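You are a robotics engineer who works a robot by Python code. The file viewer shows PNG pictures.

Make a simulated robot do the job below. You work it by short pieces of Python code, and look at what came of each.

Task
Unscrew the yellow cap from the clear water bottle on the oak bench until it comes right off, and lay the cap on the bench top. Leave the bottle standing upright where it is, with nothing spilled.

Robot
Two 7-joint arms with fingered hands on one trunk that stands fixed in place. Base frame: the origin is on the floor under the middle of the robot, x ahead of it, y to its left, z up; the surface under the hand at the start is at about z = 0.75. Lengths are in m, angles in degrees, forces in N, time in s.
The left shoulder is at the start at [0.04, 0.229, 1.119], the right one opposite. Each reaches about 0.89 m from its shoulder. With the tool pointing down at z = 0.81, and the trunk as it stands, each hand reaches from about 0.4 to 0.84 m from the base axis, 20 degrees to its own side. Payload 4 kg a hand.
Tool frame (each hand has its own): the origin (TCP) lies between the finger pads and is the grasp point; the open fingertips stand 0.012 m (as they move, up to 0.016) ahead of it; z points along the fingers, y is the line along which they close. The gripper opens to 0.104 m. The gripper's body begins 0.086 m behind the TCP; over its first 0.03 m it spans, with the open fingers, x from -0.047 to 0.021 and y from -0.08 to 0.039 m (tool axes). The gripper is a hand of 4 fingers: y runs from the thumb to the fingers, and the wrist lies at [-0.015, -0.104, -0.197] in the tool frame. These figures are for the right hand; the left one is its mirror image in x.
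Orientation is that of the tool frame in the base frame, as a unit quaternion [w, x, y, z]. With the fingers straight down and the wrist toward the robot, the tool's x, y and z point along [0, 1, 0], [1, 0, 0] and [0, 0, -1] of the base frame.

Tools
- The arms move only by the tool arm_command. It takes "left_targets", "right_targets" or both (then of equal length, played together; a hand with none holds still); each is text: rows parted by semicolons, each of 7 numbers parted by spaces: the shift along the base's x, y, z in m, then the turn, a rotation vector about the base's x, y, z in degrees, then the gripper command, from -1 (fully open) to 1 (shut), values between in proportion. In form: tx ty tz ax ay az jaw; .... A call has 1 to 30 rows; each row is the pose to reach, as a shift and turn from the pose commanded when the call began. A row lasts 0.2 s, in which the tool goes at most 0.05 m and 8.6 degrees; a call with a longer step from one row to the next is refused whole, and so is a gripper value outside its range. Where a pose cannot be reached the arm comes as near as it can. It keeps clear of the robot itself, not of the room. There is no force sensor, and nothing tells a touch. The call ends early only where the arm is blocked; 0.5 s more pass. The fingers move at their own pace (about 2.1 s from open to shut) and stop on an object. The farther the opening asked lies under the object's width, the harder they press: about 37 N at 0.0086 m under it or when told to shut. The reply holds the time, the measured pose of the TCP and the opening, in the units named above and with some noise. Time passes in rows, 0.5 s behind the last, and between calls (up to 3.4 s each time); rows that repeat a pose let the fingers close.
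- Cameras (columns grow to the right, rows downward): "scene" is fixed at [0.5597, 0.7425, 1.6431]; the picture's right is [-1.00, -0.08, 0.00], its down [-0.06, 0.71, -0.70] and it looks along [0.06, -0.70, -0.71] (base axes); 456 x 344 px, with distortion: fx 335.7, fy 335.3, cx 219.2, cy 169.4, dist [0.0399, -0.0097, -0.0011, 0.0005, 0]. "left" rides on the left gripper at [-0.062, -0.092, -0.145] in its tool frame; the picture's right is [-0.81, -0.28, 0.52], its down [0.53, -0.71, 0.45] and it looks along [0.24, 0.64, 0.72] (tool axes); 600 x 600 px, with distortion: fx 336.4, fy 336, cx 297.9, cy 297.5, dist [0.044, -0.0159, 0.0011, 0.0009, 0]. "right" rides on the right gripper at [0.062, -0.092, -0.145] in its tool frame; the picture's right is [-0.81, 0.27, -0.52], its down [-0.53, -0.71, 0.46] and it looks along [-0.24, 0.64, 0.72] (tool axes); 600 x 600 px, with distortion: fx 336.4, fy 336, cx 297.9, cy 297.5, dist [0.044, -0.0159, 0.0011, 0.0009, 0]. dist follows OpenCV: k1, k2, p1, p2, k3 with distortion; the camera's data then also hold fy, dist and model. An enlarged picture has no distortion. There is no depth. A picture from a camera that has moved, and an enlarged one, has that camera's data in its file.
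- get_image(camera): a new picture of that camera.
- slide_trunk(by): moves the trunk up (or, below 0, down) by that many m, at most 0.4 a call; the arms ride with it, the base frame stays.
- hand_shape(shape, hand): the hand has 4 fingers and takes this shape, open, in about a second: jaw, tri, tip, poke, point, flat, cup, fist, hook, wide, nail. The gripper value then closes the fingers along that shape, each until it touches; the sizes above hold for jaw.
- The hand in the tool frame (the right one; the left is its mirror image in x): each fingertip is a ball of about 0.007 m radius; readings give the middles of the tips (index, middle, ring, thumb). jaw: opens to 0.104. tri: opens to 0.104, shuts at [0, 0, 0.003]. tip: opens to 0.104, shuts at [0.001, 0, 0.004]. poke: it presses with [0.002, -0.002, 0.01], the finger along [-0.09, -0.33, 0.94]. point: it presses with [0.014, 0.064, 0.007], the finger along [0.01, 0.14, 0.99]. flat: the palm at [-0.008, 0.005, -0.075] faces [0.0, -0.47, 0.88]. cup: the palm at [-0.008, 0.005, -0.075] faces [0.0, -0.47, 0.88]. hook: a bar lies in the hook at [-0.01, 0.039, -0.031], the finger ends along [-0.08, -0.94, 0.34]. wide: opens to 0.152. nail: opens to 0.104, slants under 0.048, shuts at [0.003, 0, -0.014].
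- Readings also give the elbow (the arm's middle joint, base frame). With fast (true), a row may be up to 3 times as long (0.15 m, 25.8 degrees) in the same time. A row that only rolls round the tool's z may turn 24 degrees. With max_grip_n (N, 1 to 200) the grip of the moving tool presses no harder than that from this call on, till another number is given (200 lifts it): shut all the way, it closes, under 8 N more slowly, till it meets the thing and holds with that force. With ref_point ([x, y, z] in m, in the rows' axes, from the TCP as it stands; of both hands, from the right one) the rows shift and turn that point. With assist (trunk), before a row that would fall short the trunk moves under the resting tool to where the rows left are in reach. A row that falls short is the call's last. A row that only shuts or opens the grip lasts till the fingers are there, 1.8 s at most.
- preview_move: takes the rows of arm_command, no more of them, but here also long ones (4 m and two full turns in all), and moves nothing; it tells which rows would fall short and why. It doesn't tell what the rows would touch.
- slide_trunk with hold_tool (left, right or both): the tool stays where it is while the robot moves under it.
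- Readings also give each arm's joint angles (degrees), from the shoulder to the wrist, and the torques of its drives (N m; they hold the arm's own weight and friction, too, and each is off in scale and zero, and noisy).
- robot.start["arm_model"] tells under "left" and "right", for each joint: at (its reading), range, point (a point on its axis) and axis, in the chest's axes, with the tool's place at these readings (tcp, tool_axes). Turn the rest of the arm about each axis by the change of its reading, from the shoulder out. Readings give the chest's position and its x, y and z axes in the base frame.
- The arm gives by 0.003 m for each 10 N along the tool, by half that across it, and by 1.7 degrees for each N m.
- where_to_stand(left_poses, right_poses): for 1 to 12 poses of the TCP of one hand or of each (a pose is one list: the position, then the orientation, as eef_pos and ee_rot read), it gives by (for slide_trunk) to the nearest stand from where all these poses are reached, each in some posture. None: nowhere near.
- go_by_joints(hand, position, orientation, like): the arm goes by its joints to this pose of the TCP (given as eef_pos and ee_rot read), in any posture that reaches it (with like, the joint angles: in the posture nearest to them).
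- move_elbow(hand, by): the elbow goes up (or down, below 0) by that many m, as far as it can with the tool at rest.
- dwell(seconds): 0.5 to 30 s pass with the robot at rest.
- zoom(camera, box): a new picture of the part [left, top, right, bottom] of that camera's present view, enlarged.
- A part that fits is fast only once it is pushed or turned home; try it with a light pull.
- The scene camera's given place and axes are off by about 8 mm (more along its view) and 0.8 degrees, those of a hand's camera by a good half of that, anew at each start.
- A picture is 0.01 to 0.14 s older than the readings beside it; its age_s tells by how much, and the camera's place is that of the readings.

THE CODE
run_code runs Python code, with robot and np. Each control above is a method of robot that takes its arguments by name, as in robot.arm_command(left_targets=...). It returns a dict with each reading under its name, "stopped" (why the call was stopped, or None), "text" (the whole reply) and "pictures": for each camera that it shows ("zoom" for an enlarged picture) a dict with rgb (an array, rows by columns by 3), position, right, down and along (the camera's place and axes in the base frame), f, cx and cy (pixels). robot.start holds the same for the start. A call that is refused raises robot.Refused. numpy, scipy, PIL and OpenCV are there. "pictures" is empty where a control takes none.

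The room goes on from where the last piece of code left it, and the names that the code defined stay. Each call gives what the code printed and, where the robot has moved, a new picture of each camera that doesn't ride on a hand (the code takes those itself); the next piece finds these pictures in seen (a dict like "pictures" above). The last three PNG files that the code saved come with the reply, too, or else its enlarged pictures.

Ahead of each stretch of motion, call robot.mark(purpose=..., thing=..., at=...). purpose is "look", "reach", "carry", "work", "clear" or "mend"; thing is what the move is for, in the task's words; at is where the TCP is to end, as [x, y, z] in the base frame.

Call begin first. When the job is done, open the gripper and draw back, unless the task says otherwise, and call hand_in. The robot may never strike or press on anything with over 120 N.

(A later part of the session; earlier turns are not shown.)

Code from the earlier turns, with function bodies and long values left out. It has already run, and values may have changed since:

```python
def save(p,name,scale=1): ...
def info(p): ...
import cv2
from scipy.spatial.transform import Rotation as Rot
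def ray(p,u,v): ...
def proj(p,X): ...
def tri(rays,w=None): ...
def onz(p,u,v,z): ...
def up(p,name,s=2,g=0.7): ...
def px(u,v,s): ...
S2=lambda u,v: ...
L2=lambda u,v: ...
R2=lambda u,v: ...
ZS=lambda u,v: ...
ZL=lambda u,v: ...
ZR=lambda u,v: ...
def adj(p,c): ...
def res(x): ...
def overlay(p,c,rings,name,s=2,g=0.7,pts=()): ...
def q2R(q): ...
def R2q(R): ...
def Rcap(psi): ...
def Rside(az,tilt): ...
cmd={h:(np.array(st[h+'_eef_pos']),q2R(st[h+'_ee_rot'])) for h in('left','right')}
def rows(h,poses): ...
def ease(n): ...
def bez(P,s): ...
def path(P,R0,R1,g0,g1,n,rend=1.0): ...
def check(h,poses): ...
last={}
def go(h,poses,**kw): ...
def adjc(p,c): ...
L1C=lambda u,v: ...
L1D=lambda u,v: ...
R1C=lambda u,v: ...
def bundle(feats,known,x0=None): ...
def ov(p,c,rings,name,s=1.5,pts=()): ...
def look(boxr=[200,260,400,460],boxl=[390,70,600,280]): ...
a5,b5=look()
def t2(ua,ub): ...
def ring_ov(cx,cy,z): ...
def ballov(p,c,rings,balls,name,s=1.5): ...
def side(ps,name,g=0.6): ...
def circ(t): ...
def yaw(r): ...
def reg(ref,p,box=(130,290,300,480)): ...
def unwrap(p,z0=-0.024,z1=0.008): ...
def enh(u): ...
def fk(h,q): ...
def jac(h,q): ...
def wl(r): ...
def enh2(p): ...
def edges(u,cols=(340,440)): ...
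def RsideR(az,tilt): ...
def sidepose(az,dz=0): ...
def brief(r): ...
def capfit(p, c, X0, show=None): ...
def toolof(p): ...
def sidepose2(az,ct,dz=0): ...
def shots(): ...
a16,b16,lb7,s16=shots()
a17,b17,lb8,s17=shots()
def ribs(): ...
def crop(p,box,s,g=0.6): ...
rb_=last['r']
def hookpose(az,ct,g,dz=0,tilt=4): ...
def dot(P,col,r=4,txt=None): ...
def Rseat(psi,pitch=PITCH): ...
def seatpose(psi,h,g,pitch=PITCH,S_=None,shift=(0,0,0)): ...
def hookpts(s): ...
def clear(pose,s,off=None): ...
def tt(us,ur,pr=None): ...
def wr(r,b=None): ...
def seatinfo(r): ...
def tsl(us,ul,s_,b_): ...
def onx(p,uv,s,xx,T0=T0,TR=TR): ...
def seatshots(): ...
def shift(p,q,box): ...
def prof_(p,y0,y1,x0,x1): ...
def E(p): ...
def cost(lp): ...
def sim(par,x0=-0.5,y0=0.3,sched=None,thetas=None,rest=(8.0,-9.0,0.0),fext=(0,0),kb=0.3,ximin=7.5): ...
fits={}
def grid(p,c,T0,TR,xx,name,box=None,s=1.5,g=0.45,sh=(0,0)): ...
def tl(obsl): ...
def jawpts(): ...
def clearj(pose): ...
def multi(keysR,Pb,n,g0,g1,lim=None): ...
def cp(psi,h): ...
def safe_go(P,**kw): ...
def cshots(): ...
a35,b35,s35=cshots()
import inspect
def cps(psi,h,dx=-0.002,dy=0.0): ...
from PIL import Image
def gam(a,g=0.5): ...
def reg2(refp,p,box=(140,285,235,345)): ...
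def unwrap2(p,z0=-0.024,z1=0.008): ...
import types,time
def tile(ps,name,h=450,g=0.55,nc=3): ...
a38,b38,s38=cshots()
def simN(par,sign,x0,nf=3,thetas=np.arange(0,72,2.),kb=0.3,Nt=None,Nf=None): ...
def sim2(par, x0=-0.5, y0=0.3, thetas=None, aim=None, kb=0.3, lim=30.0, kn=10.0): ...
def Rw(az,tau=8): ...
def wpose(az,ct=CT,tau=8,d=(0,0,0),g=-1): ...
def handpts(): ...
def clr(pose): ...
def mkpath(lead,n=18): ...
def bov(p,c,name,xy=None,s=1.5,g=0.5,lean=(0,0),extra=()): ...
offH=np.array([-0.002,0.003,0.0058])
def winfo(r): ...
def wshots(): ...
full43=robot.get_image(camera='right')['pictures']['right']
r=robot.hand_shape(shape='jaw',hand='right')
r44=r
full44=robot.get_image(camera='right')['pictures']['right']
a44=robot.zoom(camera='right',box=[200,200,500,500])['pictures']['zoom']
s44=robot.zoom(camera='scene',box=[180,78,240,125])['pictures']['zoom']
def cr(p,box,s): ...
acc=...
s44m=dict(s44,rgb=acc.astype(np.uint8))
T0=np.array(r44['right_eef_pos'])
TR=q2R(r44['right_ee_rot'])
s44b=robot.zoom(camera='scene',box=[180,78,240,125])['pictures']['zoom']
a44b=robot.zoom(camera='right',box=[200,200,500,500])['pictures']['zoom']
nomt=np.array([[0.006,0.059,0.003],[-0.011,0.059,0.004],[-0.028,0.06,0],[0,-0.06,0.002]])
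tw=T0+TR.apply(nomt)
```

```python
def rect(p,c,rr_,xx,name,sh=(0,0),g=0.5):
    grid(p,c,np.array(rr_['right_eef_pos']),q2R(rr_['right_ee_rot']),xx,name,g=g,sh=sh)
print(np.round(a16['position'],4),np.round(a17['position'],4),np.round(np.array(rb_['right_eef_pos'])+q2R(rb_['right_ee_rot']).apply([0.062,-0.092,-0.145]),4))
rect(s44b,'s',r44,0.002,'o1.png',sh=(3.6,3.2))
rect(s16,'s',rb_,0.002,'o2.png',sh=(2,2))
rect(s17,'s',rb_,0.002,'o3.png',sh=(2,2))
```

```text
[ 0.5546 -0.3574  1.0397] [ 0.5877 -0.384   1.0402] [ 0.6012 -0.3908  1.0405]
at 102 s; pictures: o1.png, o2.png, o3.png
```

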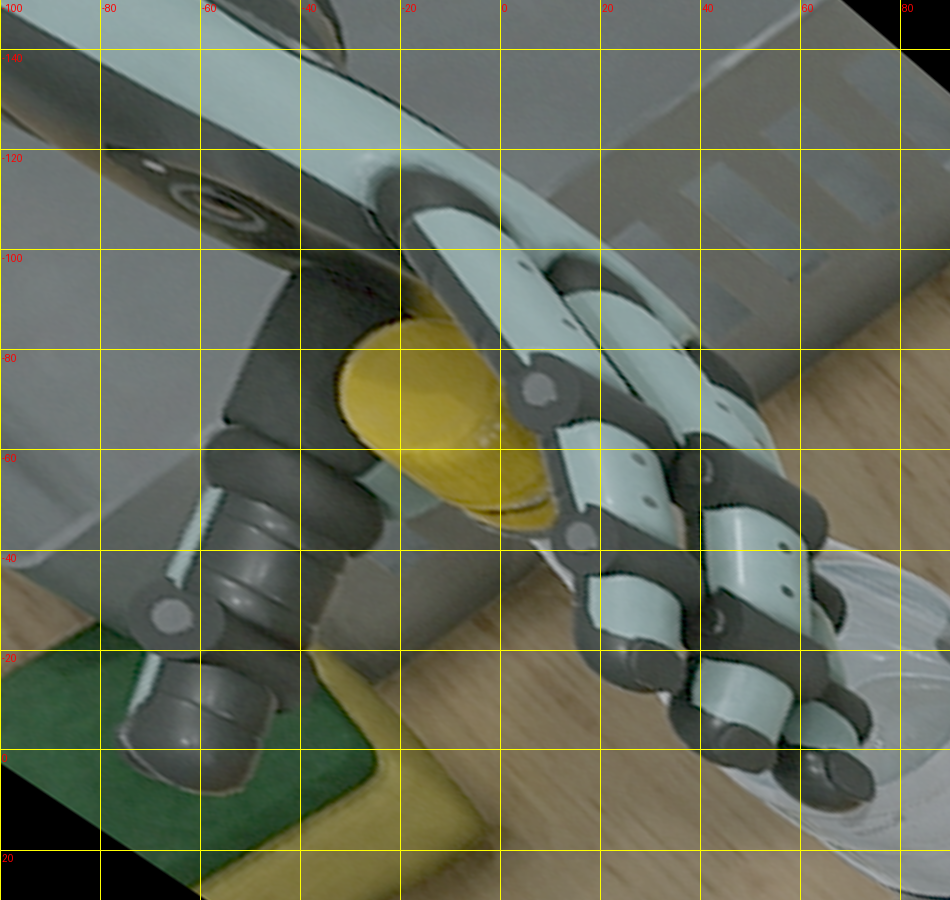

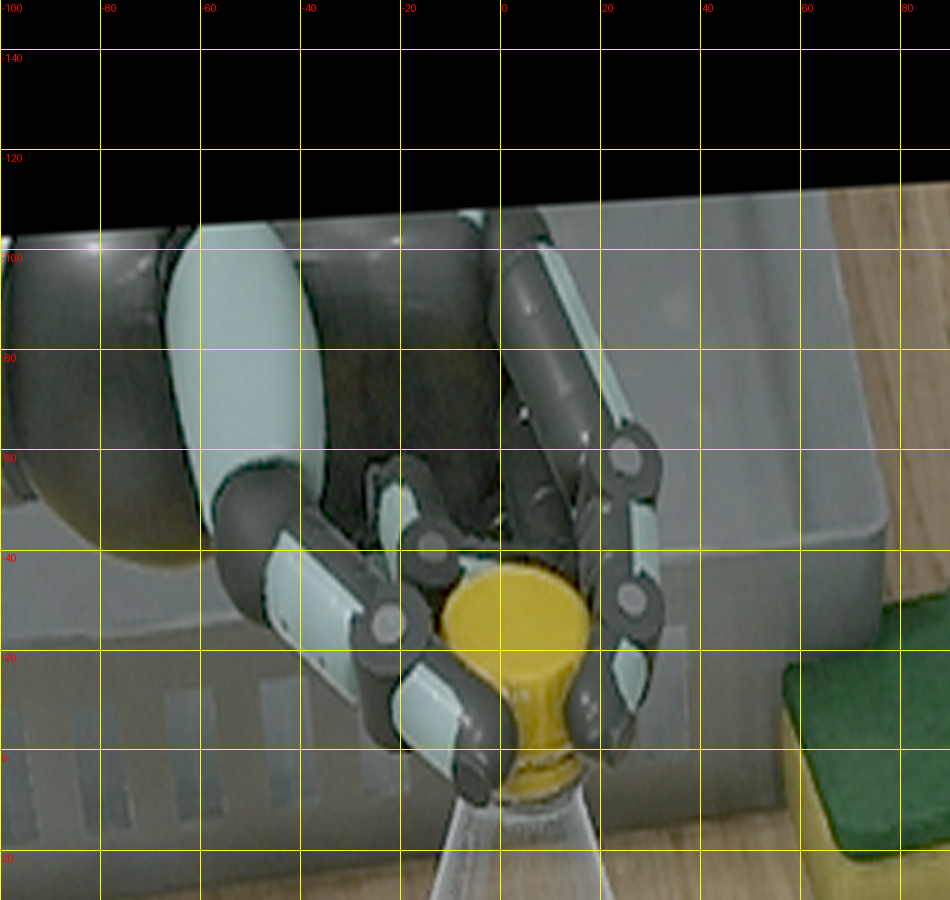

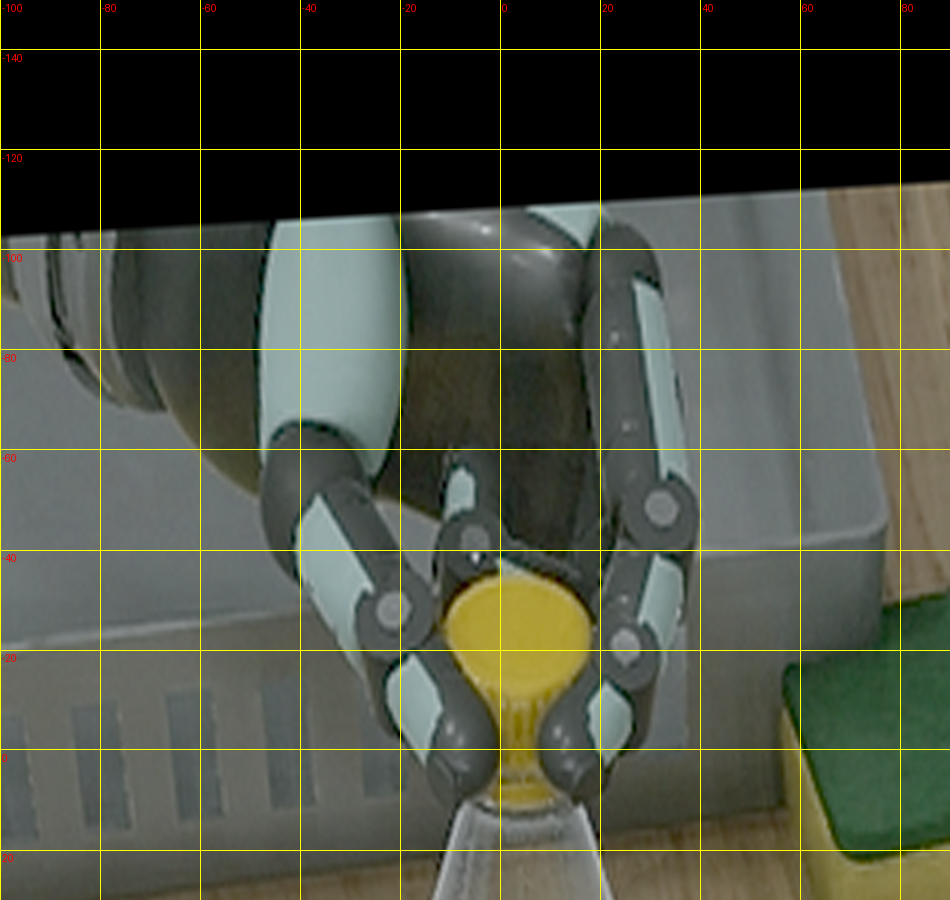

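```python
def sim3(par,x0,W,steer=1.0,lev0=1.0,kb=1.2,bias=(0,0),kn=10.,step=3.,verbose=False):
    kxt,kyt,kyf,Nf,Nt,kxi,mu=par; R=15.0; r=7.0; kt=10.; rest=np.array([8.,-9,0])
    K=np.array([[kxi,kyf],[20.,kyf],[kxt,kyt]]); c=np.array([x0,0.]); sg=np.array([1,1,-1.])
    y=sg*np.sqrt(np.maximum((R+r-0.3)**2-(rest-c[0])**2,1)); p=np.c_[rest,y]; touch=p.copy()
    N=np.array([Nf,Nf,Nt]); ft=np.zeros(3); out=[]; al=np.arctan2(*(p-c).T[::-1]); thp=0
    seq=[(0,s*lev0,0) for s in (0.1,0.25,0.4,0.6,0.8,1.0)]+[(t,lev0,0) for t in np.linspace(0,W,int(W/step)+1)[1:]]+[(W,l*lev0,0) for l in np.arange(0.9,-0.01,-0.1)]+[(W,0,o) for o in np.arange(2,39,2.)]
    M=np.array([60,60,50,30,50,30,30,30.])
    for k,(th,lev,op) in enumerate(seq):
        tg=touch.copy(); tg[:,1]+=sg*(op-N*lev/K[:,1])
        dth=np.radians(th-thp); thp=th
        cn=np.array([x0,0.])+steer*np.array([7.5,-1.0])*np.sin(np.radians(min(th,90)))+np.array(bias)*th/W
        def forces(v):
            c=v[:2]; p=v[2:].reshape(3,2); d=p-c; L=np.hypot(d[:,0],d[:,1]); n=d/L[:,None]; t=n[:,::-1]*[-1,1]
            a=np.arctan2(d[:,1],d[:,0]); da=(a-al+np.pi)%(2*np.pi)-np.pi
            fn=kn*np.maximum(R+r-L,0); tr=ft+kt*(R*dth-(R+r-2)*da); f=np.minimum(np.maximum(tr,-mu*fn),mu*fn)
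            Fp=fn[:,None]*n+f[:,None]*t; Fs=K*(p-tg)
            if p[0,0]<7.5: Fs[0,0]+=15*(p[0,0]-7.5)
            return np.concatenate([-Fp.sum(0)-kb*(c-cn),(Fp-Fs).ravel()]),f,fn,a
        v=np.r_[c,p.ravel()]; vel=np.zeros(8)
        for it in range(250):
            F=forces(v)[0]; vel=0.8*vel+F/M; v=v+vel
            if np.abs(F).max()<0.05: break
        F,ft,fn,al=forces(v); c=v[:2]; p=v[2:].reshape(3,2)
        out.append(np.r_[th,lev,op,ft.sum()*R*1e-3,c,p.ravel(),fn,ft])
        if op>0 and out[-1][3]<0.2: break
    return np.array(out)
t0=time.time()
for m_,pr_ in fits.items():
    print('mu',m_)
    for x0 in (-0.5,-2,-3.5,-5):
        line=[]
        for W_ in (65,75,85,95,105):
            o=sim3(pr_,x0,W_); i=o[:,3].argmax(); line.append('W%d %.2f(l%.1f o%d)'%(W_,o[i,3],o[i,1],o[i,2]))
        print('  x0',x0,' | '.join(line))
print(time.time()-t0)
```

```text
mu 0.7
  x0 -0.5 W65 0.72(l0.8 o0) | W75 0.71(l0.7 o0) | W85 0.72(l0.5 o0) | W95 0.66(l1.0 o0) | W105 0.66(l1.0 o0)
  x0 -2 W65 0.77(l0.7 o0) | W75 0.78(l0.6 o0) | W85 0.79(l0.4 o0) | W95 0.77(l0.2 o0) | W105 0.73(l0.0 o0)
  x0 -3.5 W65 0.78(l0.7 o0) | W75 0.83(l0.5 o0) | W85 0.86(l0.3 o0) | W95 0.85(l0.1 o0) | W105 0.82(l0.0 o2)
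  x0 -5 W65 0.37(l1.0 o0) | W75 0.39(l1.0 o0) | W85 0.38(l1.0 o0) | W95 0.38(l1.0 o0) | W105 0.39(l1.0 o0)
mu 1.0
  x0 -0.5 W65 0.81(l0.5 o0) | W75 0.82(l0.3 o0) | W85 0.78(l0.1 o0) | W95 0.80(l0.0 o6) | W105 0.82(l0.0 o14)
  x0 -2 W65 0.90(l0.3 o0) | W75 0.88(l0.2 o0) | W85 0.89(l0.0 o2) | W95 0.93(l0.0 o10) | W105 1.00(l0.0 o20)
  x0 -3.5 W65 0.95(l0.2 o0) | W75 0.98(l0.0 o0) | W85 1.05(l0.0 o8) | W95 1.10(l0.0 o16) | W105 1.17(l0.0 o26)
  x0 -5 W65 0.91(l0.3 o0) | W75 1.06(l0.0 o4) | W85 1.15(l0.0 o12) | W95 1.25(l0.0 o22) | W105 1.33(l0.0 o32)
mu 1.4
  x0 -0.5 W65 0.88(l0.1 o0) | W75 0.95(l0.0 o10) | W85 1.00(l0.0 o22) | W95 1.05(l0.0 o36) | W105 0.89(l0.0 o38)
  x0 -2 W65 0.97(l0.0 o4) | W75 1.06(l0.0 o16) | W85 1.15(l0.0 o30) | W95 1.11(l0.0 o38) | W105 0.92(l0.0 o38)
  x0 -3.5 W65 1.06(l0.0 o10) | W75 1.19(l0.0 o24) | W85 1.29(l0.0 o38) | W95 1.14(l0.0 o38) | W105 0.94(l0.0 o38)
  x0 -5 W65 1.14(l0.0 o16) | W75 1.30(l0.0 o32) | W85 1.30(l0.0 o38) | W95 1.16(l0.0 o38) | W105 0.95(l0.0 o38)
9.294594764709473
at 102 s; pictures: none, as the robot has not moved
```

```python
t0=time.time()
for x0 in (-2,-3.5,-5):
    print('x0',x0)
    for nm,kw in (('base',{}),('nosteer',dict(steer=0)),('by-6',dict(bias=(0,-6))),('by+6',dict(bias=(0,6))),('bx+6',dict(bias=(6,0))),('steer1.6',dict(steer=1.6)),('lev.7',dict(lev0=0.7))):
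        line=[]
        for m_,pr_ in fits.items():
            o=sim3(pr_,x0,90,**kw); i=o[:,3].argmax(); line.append('mu%.1f %.2f(l%.1f o%d)'%(m_,o[i,3],o[i,1],o[i,2]))
        print('   %-9s'%nm,' | '.join(line))
o=sim3(fits[1.0],-3.5,90); np.set_printoptions(linewidth=200,suppress=True); print(np.round(o[5::3],1))
```

```text
x0 -2
   base      mu0.7 0.78(l0.3 o0) | mu1.0 0.91(l0.0 o6) | mu1.4 1.19(l0.0 o38)
   nosteer   mu0.7 0.79(l0.3 o0) | mu1.0 0.92(l0.0 o6) | mu1.4 1.17(l0.0 o36)
   by-6      mu0.7 0.82(l0.2 o0) | mu1.0 1.00(l0.0 o10) | mu1.4 1.19(l0.0 o38)
   by+6      mu0.7 0.75(l0.4 o0) | mu1.0 0.88(l0.0 o4) | mu1.4 1.14(l0.0 o34)
   bx+6      mu0.7 0.78(l0.3 o0) | mu1.0 0.91(l0.0 o6) | mu1.4 1.19(l0.0 o38)
   steer1.6  mu0.7 0.78(l0.3 o0) | mu1.0 0.95(l0.0 o8) | mu1.4 1.19(l0.0 o38)
   lev.7     mu0.7 0.42(l0.7 o0) | mu1.0 0.91(l0.0 o6) | mu1.4 1.19(l0.0 o38)
x0 -3.5
   base      mu0.7 0.86(l0.2 o0) | mu1.0 1.08(l0.0 o12) | mu1.4 1.22(l0.0 o38)
   nosteer   mu0.7 0.44(l1.0 o0) | mu1.0 1.06(l0.0 o10) | mu1.4 1.25(l0.0 o38)
   by-6      mu0.7 0.48(l1.0 o0) | mu1.0 1.11(l0.0 o14) | mu1.4 1.22(l0.0 o38)
   by+6      mu0.7 0.82(l0.3 o0) | mu1.0 0.99(l0.0 o8) | mu1.4 1.23(l0.0 o38)
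   bx+6      mu0.7 0.84(l0.2 o0) | mu1.0 1.06(l0.0 o12) | mu1.4 1.21(l0.0 o38)
   steer1.6  mu0.7 0.84(l0.2 o0) | mu1.0 1.06(l0.0 o12) | mu1.4 1.21(l0.0 o38)
   lev.7     mu0.7 0.33(l0.7 o0) | mu1.0 1.08(l0.0 o12) | mu1.4 1.22(l0.0 o38)
x0 -5
   base      mu0.7 0.39(l1.0 o0) | mu1.0 1.18(l0.0 o16) | mu1.4 1.24(l0.0 o38)
   nosteer   mu0.7 0.33(l1.0 o0) | mu1.0 1.22(l0.0 o16) | mu1.4 1.28(l0.0 o38)
   by-6      mu0.7 0.34(l1.0 o0) | mu1.0 1.17(l0.0 o16) | mu1.4 1.23(l0.0 o38)
   by+6      mu0.7 0.40(l1.0 o0) | mu1.0 1.15(l0.0 o14) | mu1.4 1.25(l0.0 o38)
   bx+6      mu0.7 0.42(l1.0 o0) | mu1.0 1.16(l0.0 o16) | mu1.4 1.21(l0.0 o38)
   steer1.6  mu0.7 0.42(l1.0 o0) | mu1.0 1.16(l0.0 o16) | mu1.4 1.22(l0.0 o38)
   lev.7     mu0.7 0.25(l0.7 o0) | mu1.0 0.44(l0.7 o0) | mu1.4 1.24(l0.0 o38)
[[  0.    1.    0.   -0.   -3.5  -1.    8.2  16.4  -9.   19.1   0.1 -20.6   9.8  11.4  21.7   6.2  -2.6  -3.8]
 [  9.    1.    0.    0.2  -2.1  -1.3   7.5  17.3  -9.4  18.1   3.2 -20.3  10.2  12.9  23.1   6.4   2.9   2. ]
 [ 18.    1.    0.    0.3  -0.4  -1.6   7.2  18.   -9.6  16.8   6.4 -19.8   9.7  14.4  25.6   9.6   5.9   7.7]
 [ 27.    1.    0.    0.5   0.8  -1.7   7.2  18.3  -9.9  15.4   9.2 -18.9  10.   17.6  28.8  10.   10.2  12. ]
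 [ 36.    1.    0.    0.6   2.   -1.9   7.1  18.4 -10.2  13.8  11.9 -17.8  10.4  21.4  32.6  10.4  13.6  15.2]
 [ 45.    1.    0.    0.7   3.   -2.1   7.   18.5 -10.5  11.9  14.3 -16.5  10.8  25.7  37.1  10.8  15.8  17. ]
 [ 54.    1.    0.    0.7   3.9  -2.2   7.   18.4 -10.7   9.9  16.5 -14.9  11.2  30.3  41.7  11.2  16.7  17.4]
 [ 63.    1.    0.    0.7   4.7  -2.4   6.9  18.3 -10.9   7.6  18.3 -13.1  11.4  34.8  46.4  11.4  16.4  16.2]
 [ 72.    1.    0.    0.6   5.3  -2.6   6.9  18.2 -11.1   5.2  19.8 -11.2  11.7  39.1  50.6  11.7  14.5  13.2]
 [ 81.    1.    0.    0.5   5.7  -2.7   6.9  18.  -11.2   2.7  21.   -9.1  11.8  42.8  54.   11.8  11.3   8.5]
 [ 90.    1.    0.    0.3   5.9  -2.9   6.9  17.9 -11.3   0.1  21.8  -6.9  11.8  45.6  56.2  11.8   7.    2.7]
 [ 90.    0.7   0.    0.5   5.5  -2.6   7.1  18.5 -11.4   0.8  21.5  -7.3   8.3  47.2  53.5   8.3  12.   11.1]
 [ 90.    0.4   0.    0.6   5.2  -2.3   7.3  19.1 -11.5   1.5  21.3  -7.7   5.   48.3  50.4   5.   17.   19.2]
 [ 90.    0.1   0.    0.8   4.9  -1.9   7.5  19.7 -11.6   2.2  21.1  -8.1   1.8  49.1  46.9   1.8  21.9  27. ]
 [ 90.    0.    4.    0.9   4.8  -1.8   8.   22.4 -11.7   2.8  21.   -8.6   0.   48.9  43.9   0.   26.6  33. ]
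 [ 90.    0.   10.    1.    4.8  -2.3   8.   28.4 -11.7   2.7  21.1  -9.6   0.   47.5  41.6   0.   31.   37.8]]
at 102 s; pictures: none, as the robot has not moved
```

```python
capA=np.array([0.6765,-0.2575,0.9625])
PS0=-15
R0_=cmd['right'][1]; R1_=Rcap(PS0); cA=R0_.inv().apply(capA+offH-cmd['right'][0]); print(cA)
keys=[R0_,Rot.from_euler('z',-50,degrees=True)*R0_*Rot.from_euler('y',0,degrees=True),R1_]
rv=(R1_*R0_.inv()).as_rotvec(); print(np.degrees(np.linalg.norm(rv)),np.degrees(rv))
def mk2(lead,n=21):
    ss=np.arange(1,n+1)/n; ss=ss-np.sin(2*np.pi*ss)/(2*np.pi)*0.12
    ctrl=np.array([cA,[0.004,-0.002,-0.025],[0.01,0,0.025],[-0.0035,0,0.028]]); P=[]
    for s in ss:
        R=Rot.from_euler('z',lead*np.sin(np.pi*s),degrees=True)*Rot.from_rotvec(rv*s)*R0_; P.append((capA+offH-R.apply(bez(ctrl,s)),R,-1))
    return P
for lead in (-5,0,5):
    P=mk2(lead); cs_=[clr(p) for p in P]; print(lead,check('right',P),min(c[0] for c in cs_),min(c[2] for c in cs_))
P=mk2(0); print([clr(p)[::2] for p in P])
print([np.round(p[0]+p[1].apply([-0.015,-0.104,-0.197]),2).tolist() for p in P[::3]])
def tpose(psi,ct=(-0.0035,0,0),g=1,dz=0): 
    R=Rcap(psi); return (capA+offH+[0,0,dz]-R.apply(ct),R,g)
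pv=robot.preview_move(right_targets=rows('right',P+[tpose(a) for a in (PS0,10,35,60,75,85)])); print(pv['text'])
Pgo=P
```

```text
[-0.00950125  0.00018357 -0.06285222]
152.81938318753726 [  51.25668644   90.63556289 -111.85575851]
-5 (np.float64(0.0065), np.float64(8.21)) 0.0021 0.026
0 (np.float64(0.0064), np.float64(8.15)) 0.0021 0.037
5 (np.float64(0.0063), np.float64(8.21)) 0.0021 0.047
[(0.0021, 0.064), (0.0055, 0.064), (0.0067, 0.062), (0.0076, 0.063), (0.0096, 0.067), (0.0128, 0.075), (0.0167, 0.081), (0.0191, 0.068), (0.0183, 0.054), (0.0195, 0.043), (0.0224, 0.037), (0.0265, 0.037), (0.0305, 0.044), (0.033, 0.055), (0.0356, 0.069), (0.0375, 0.08), (0.0387, 0.076), (0.0392, 0.074), (0.0398, 0.074), (0.0401, 0.076), (0.04, 0.079)]
[[0.63, -0.42, 0.98], [0.58, -0.41, 0.98], [0.53, -0.39, 1.0], [0.49, -0.35, 1.04], [0.48, -0.3, 1.09], [0.5, -0.27, 1.14], [0.54, -0.25, 1.17]]
every row is in reach
right fingertips at the last pose, as now bent (base frame): [[0.671, -0.197, 0.961], [0.688, -0.198, 0.96], [0.704, -0.199, 0.964], [0.667, -0.316, 0.962]]
at 104 s; pictures: scene
```

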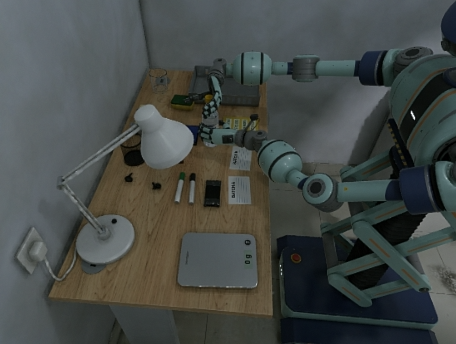

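```python
robot.mark(purpose='reach',thing='yellow cap',at=[float(v) for v in tpose(PS0)[0]-offH])
r=safe_go(Pgo)
if not r['stopped']:
    r=robot.hand_shape(shape='tri',hand='right'); last['r']=r; print(r['text'])
r45=r
T0=np.array(r['right_eef_pos']); TR=q2R(r['right_ee_rot'])
print('cmd-meas',np.round(cmd['right'][0]-T0,4),'rot err',np.round(np.degrees((TR*cmd['right'][1].inv()).as_rotvec()),2))
print('cap in tool',np.round(TR.inv().apply(capA-T0),4))
a45=robot.zoom(camera='right',box=[200,260,400,460])['pictures']['zoom']; b45=robot.zoom(camera='left',box=[390,70,600,280])['pictures']['zoom']; s45=robot.zoom(camera='scene',box=[180,70,240,125])['pictures']['zoom']
tw=T0+TR.apply(np.array(r['right_fingertips']))
bov(a45,'r','o1.png',extra=tw); bov(b45,'l','o2.png',extra=tw); bov(s45,'s','o3.png',s=2,extra=tw)
```

```text
t: 110.1
left_eef_pos: [0.675, -0.2625, 0.8408]
left_ee_rot: [0.544, 0.39, 0.673, -0.314]
left_grip_width: 0.0435
left_shape: jaw
left_fingertips: [[-0.0056, 0.032, 0.0043], [0.0108, 0.0358, 0.0044], [0.0273, 0.0347, -0.0014], [-0.0018, -0.0306, 0.0027]]
left_joint angles: [52.3, -14.1, -73.6, 50.1, -36.7, -38.4, 170.2]
left_joint torques: [15.33, -7.85, 4.72, 2.2, 0.18, -0.28, -0.32]
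left_elbow: [0.3062, 0.1174, 0.9279]
right_eef_pos: [0.676, -0.2535, 0.9916]
right_ee_rot: [0.001, 0.794, 0.608, 0.005]
right_grip_width: 0.0964
right_shape: jaw
right_fingertips: [[0.0064, 0.0596, 0.0027], [-0.01, 0.0595, 0.0044], [-0.027, 0.0601, 0.0], [0.0003, -0.0597, 0.0012]]
right_joint angles: [116.5, 39.4, -118.1, 87.2, 75.7, -62.1, 68.1]
right_joint torques: [18.86, -2.28, 7.18, -2.67, -0.62, 0.38, 0.04]
right_elbow: [0.3011, -0.4269, 1.2347]
right joints allow a turn about the tool's z of: [90.0, -100.0]
trunk travel left (down, up): [-0.326, 0.181]
chest position: [0.0152, -0.0002, 1.1195]
chest axes: [[0.9999, 0.0001, -0.0132], [-0.0001, 1.0, 0.0], [0.0132, 0.0, 0.9999]]
t: 111.3
left_eef_pos: [0.675, -0.2624, 0.8408]
left_ee_rot: [0.544, 0.39, 0.673, -0.314]
left_grip_width: 0.0435
left_shape: jaw
left_fingertips: [[-0.0056, 0.032, 0.0043], [0.0108, 0.0358, 0.0044], [0.0273, 0.0347, -0.0014], [-0.0018, -0.0306, 0.0027]]
left_joint angles: [52.3, -14.0, -73.6, 50.1, -36.7, -38.4, 170.2]
left_joint torques: [15.28, -8.01, 4.8, 2.18, 0.17, -0.28, -0.29]
left_elbow: [0.3062, 0.1174, 0.9279]
right_eef_pos: [0.6759, -0.2534, 0.9916]
right_ee_rot: [0.001, 0.794, 0.608, 0.006]
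right_grip_width: 0.0964
right_shape: tri
right_fingertips: [[0.0092, 0.0584, 0.0028], [-0.0093, 0.059, 0.0044], [-0.025, -0.0084, -0.0505], [0.0003, -0.0597, 0.0012]]
right_joint angles: [116.5, 39.4, -118.1, 87.3, 75.7, -62.1, 68.1]
right_joint torques: [19.54, -3.08, 7.1, -2.92, -0.47, 0.27, 0.08]
right_elbow: [0.3011, -0.4269, 1.2347]
trunk travel left (down, up): [-0.326, 0.181]
chest position: [0.0152, -0.0001, 1.1195]
chest axes: [[0.9999, 0.0001, -0.0132], [-0.0001, 1.0, -0.0001], [0.0132, 0.0001, 0.9999]]
cmd-meas [-0.0005  0.0023  0.0047] rot err [ 0.33 -0.62 -0.11]
cap in tool [-0.004   0.0014  0.0291]
at 113 s; pictures: scene, o1.png, o2.png, o3.png
```

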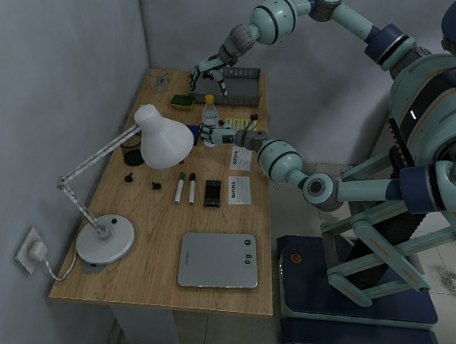

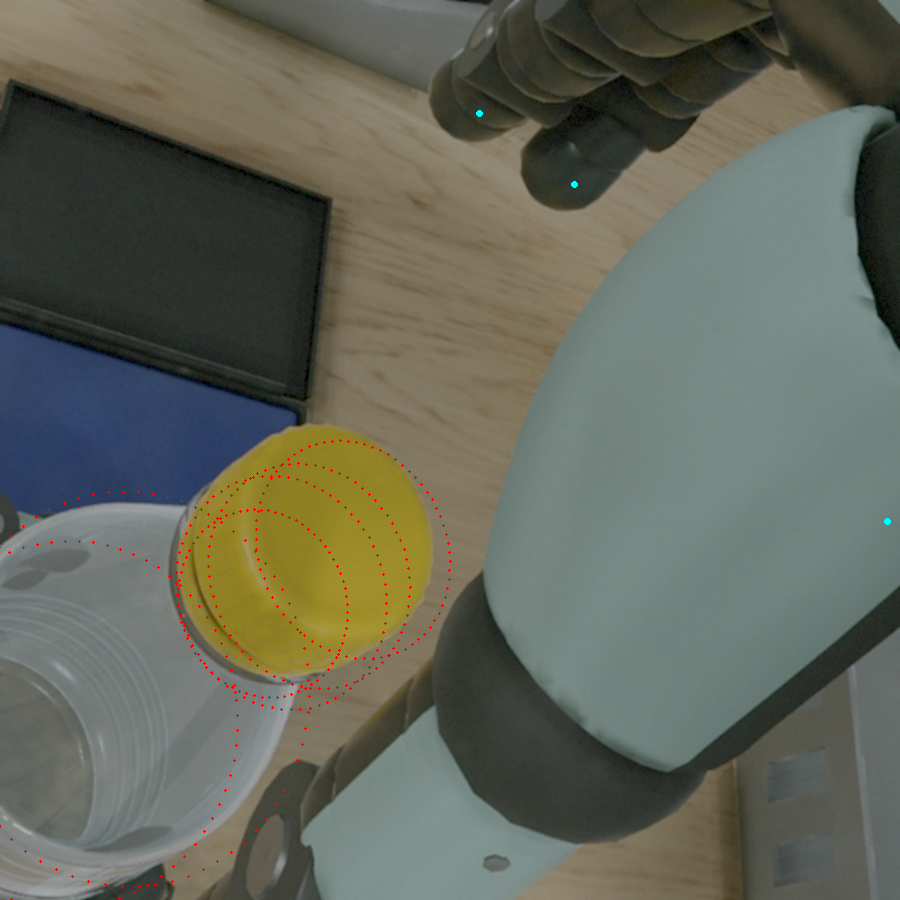

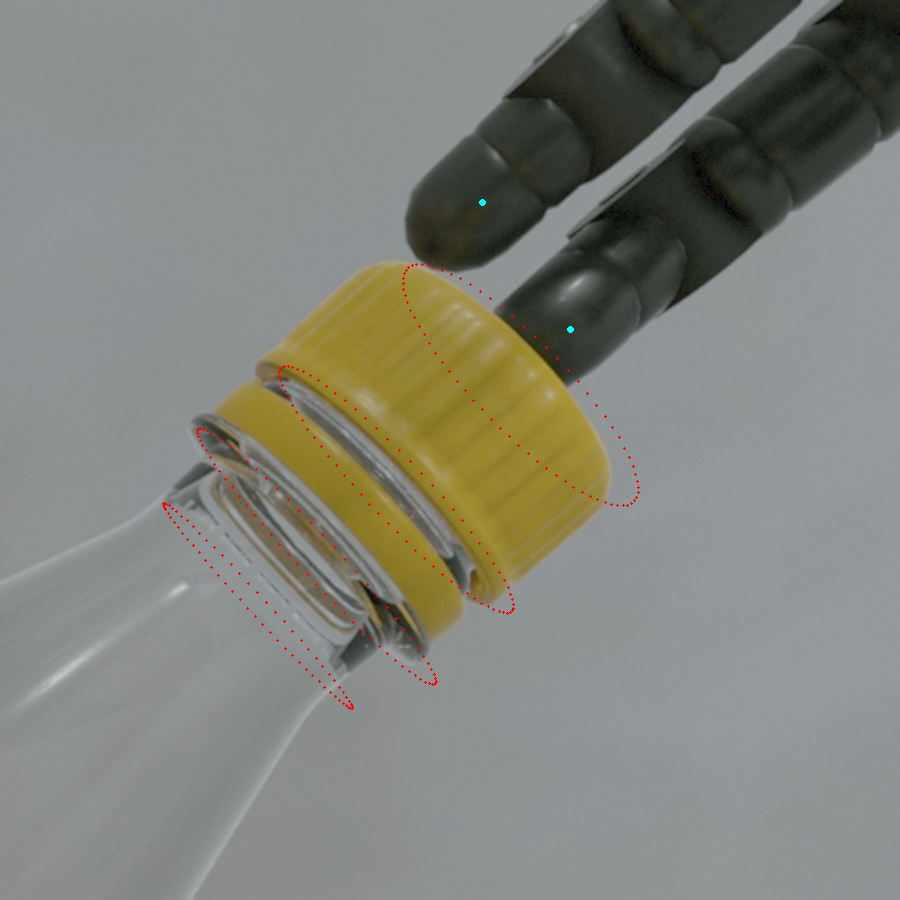

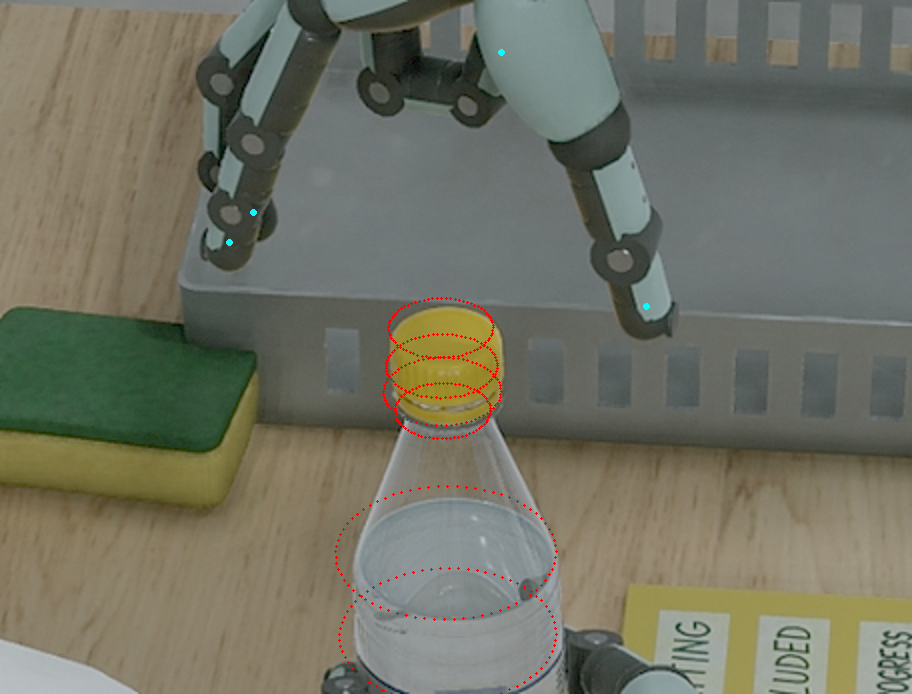

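```python
u45=unwrap2(b45); print(edges(u45,(190,250)),edges(u45,(340,440)))
offH=cmd['right'][0]-T0
capA=T0+TR.apply([-0.0025,0.0003,0.0291]); capA[2]=0.9627; print(capA,offH)
X0W=-0.0037
e=tpose(PS0,(X0W,0,0)); p0=cmd['right'][0]
P=[(p0+(e[0]-p0)*s,e[1],g) for s,g in ((0.2,-0.75),(0.55,-0.5),(0.85,-0.25),(1,0.0),(1,1),(1,1),(1,1))]
print(check('right',P))
r=safe_go(P); r46=r
def tinfo(r):
    T0=np.array(r['right_eef_pos']); TR=q2R(r['right_ee_rot']); tp=np.array(r['right_fingertips'])[[0,1,3]]*1e3
    print('cmd-meas-off',np.round(cmd['right'][0]-T0-offH,4),'rot err',np.round(np.degrees((TR*cmd['right'][1].inv()).as_rotvec()),2),'circ',circ(r['right_fingertips']) if True else '')
    print('tips',tp.tolist(),'wrist tq',r['right_joint torques'][4:],'left wrench',wl(r))
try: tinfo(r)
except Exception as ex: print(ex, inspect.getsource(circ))
def tshots():
    a=robot.zoom(camera='right',box=[200,260,400,460])['pictures']['zoom']; b=robot.zoom(camera='left',box=[390,70,600,280])['pictures']['zoom']; s=robot.zoom(camera='scene',box=[180,78,240,125])['pictures']['zoom']
    up(a,'o1.png',1.5,0.5); up(b,'o2.png',1.5,0.5); up(s,'o3.png',2,0.55); return a,b,s
a46,b46,s46=tshots()
```

```text
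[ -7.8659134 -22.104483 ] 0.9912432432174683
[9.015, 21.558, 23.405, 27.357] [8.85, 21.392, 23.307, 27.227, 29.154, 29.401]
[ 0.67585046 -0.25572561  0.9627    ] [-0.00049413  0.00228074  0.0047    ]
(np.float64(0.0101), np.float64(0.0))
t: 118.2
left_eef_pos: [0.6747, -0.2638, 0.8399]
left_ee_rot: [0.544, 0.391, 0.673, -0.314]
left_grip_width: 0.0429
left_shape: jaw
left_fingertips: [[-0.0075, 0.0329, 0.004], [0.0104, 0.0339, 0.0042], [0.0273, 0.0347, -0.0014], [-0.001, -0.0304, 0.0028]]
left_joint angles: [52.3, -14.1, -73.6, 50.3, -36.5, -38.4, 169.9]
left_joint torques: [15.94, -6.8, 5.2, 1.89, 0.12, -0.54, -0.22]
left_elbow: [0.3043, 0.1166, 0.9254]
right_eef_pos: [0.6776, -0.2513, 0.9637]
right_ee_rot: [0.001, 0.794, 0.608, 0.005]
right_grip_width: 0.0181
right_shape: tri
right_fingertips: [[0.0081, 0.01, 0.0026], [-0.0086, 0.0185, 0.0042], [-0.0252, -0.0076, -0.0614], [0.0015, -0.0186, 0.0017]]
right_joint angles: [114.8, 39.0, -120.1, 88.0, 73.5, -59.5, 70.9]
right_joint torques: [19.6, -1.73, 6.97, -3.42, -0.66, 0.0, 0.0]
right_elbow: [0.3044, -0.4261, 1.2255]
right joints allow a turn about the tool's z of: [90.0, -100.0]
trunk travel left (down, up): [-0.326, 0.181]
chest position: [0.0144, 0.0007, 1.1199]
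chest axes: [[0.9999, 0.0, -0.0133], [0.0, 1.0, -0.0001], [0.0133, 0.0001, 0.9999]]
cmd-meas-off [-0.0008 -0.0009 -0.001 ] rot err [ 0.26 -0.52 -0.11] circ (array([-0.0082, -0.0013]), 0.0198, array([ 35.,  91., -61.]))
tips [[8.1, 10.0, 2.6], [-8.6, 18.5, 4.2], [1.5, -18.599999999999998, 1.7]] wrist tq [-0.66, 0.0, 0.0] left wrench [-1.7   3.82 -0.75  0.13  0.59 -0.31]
at 118 s; pictures: scene, o1.png, o2.png, o3.png
```

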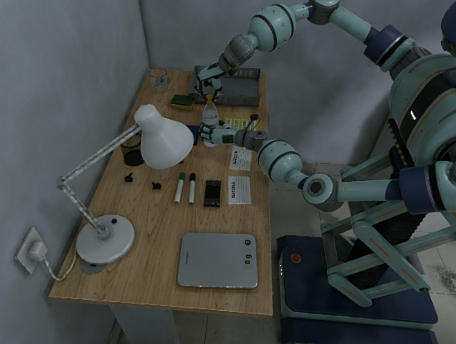

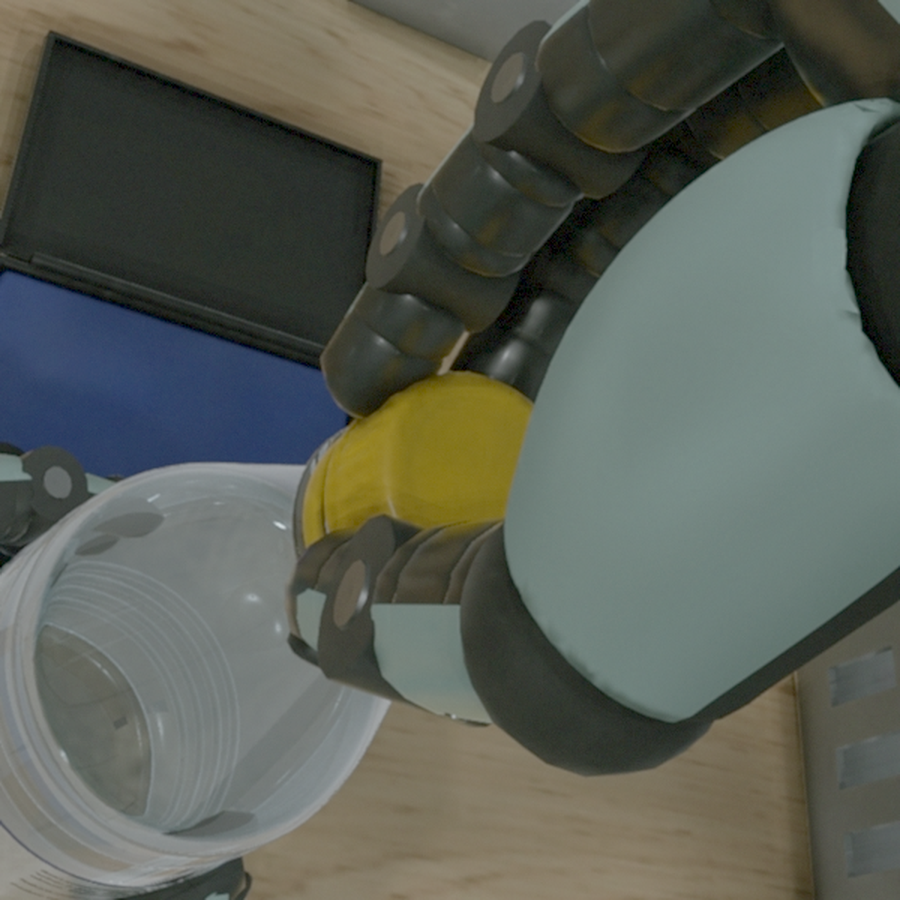

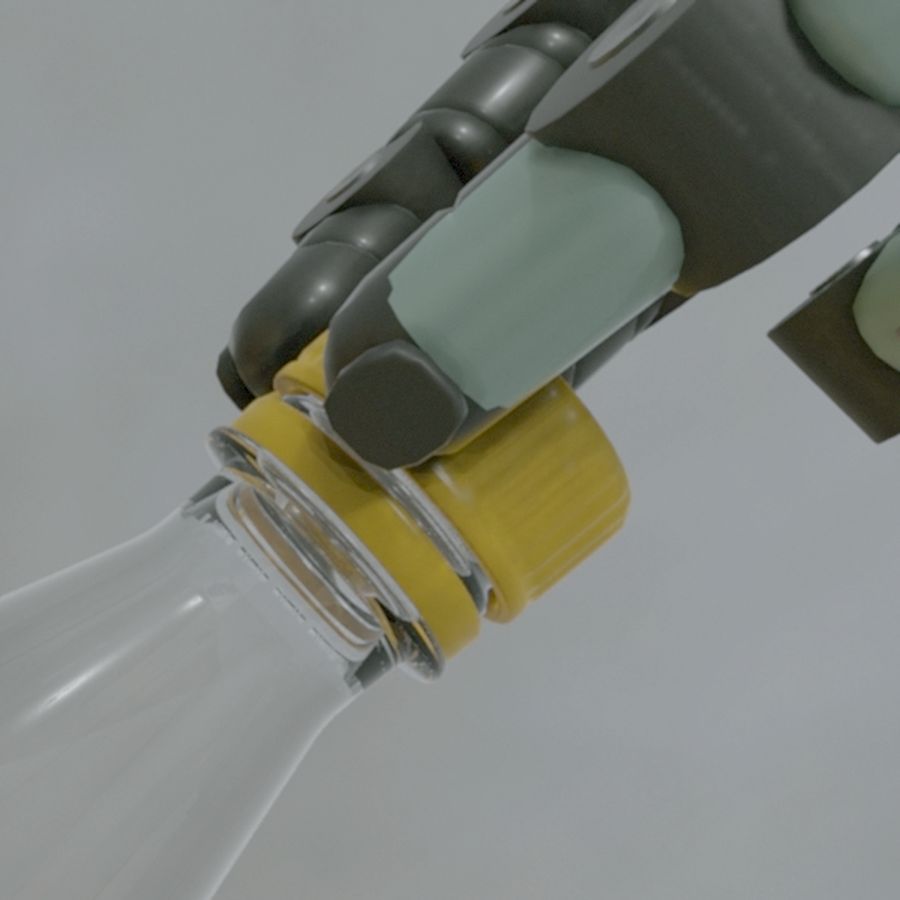

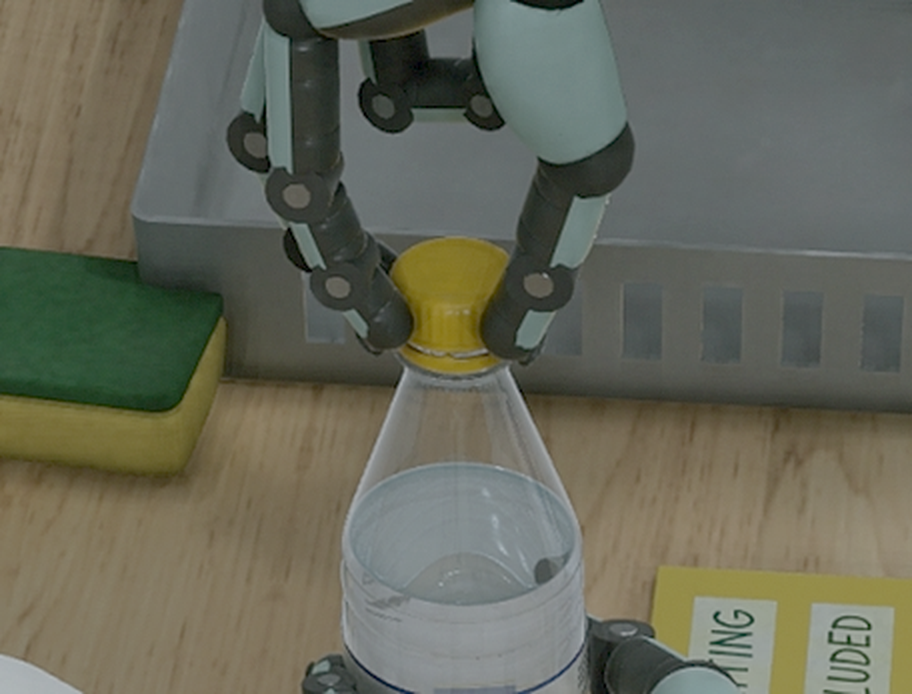

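```python
offH=offH+np.array([-0.0008,-0.0009,-0.001])
e=tpose(PS0,(-0.0022,0,0),g=0.0); p0,R0=cmd['right']
print(np.round(e[0]-p0,4))
robot.mark(purpose='mend',thing='yellow cap',at=[float(v) for v in e[0]-offH])
P=[(p0,R0,0.0),(e[0],e[1],0.0)]
r=safe_go(P); r47=r; tinfo(r)
a47,b47,s47=tshots()
print(reg2(b5,b45),reg2(b5,b46),reg2(b5,b47))
T0=np.array(r['right_eef_pos']); TR=q2R(r['right_ee_rot']); tw=T0+TR.apply(np.array(r['right_fingertips']))
print('cap in tool',np.round(TR.inv().apply(capA-T0),4))
bov(a47,'r','o1.png',extra=tw); bov(b47,'l','o2.png',extra=tw); bov(s47,'s','o3.png',s=2,extra=tw)
```

```text
[-0.0012 -0.0023 -0.001 ]
t: 120.3
left_eef_pos: [0.6743, -0.2629, 0.8404]
left_ee_rot: [0.544, 0.39, 0.673, -0.314]
left_grip_width: 0.0431
left_shape: jaw
left_fingertips: [[-0.0075, 0.0329, 0.004], [0.0104, 0.0339, 0.0042], [0.0273, 0.0347, -0.0014], [-0.0027, -0.0305, 0.0036]]
left_joint angles: [52.3, -14.0, -73.6, 50.4, -36.4, -38.5, 169.9]
left_joint torques: [15.5, -7.84, 4.85, 2.37, 0.05, -0.26, -0.28]
left_elbow: [0.3043, 0.1166, 0.9254]
right_eef_pos: [0.6757, -0.2549, 0.9613]
right_ee_rot: [0.001, 0.794, 0.608, 0.005]
right_grip_width: 0.0518
right_shape: tri
right_fingertips: [[0.0082, 0.033, 0.0039], [-0.0094, 0.0331, 0.0039], [-0.0254, -0.0067, -0.0554], [-0.0001, -0.0328, 0.003]]
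right_joint angles: [114.8, 39.3, -120.1, 88.1, 73.4, -59.5, 70.8]
right_joint torques: [19.07, -2.53, 7.89, -2.84, -0.5, 0.27, 0.03]
right_elbow: [0.3015, -0.4291, 1.2258]
right joints allow a turn about the tool's z of: [90.0, -100.0]
trunk travel left (down, up): [-0.326, 0.181]
chest position: [0.0143, 0.0006, 1.1199]
chest axes: [[0.9999, 0.0, -0.0132], [0.0, 1.0, 0.0], [0.0132, 0.0, 0.9999]]
cmd-meas-off [0.0007 0.0013 0.0014] rot err [ 0.26 -0.52 -0.11] circ (array([-0.0008,  0.0007]), 0.0335, array([ 74., 105., -89.]))
tips [[8.200000000000001, 33.0, 3.9], [-9.4, 33.099999999999994, 3.9], [-0.1, -32.800000000000004, 3.0]] wrist tq [-0.5, 0.27, 0.03] left wrench [-2.49  2.57 -1.11  0.11  0.45 -0.27]
(array([ -7.8659134, -22.104483 ], dtype=float32), 0.9912432432174683) (array([  3.0153084, -12.935503 ], dtype=float32), 0.9629605412483215) (array([ -2.1357727, -19.962942 ], dtype=float32), 0.9901641011238098)
cap in tool [-0.0007  0.0004 -0.0014]
at 120 s; pictures: scene, o1.png, o2.png, o3.png
```

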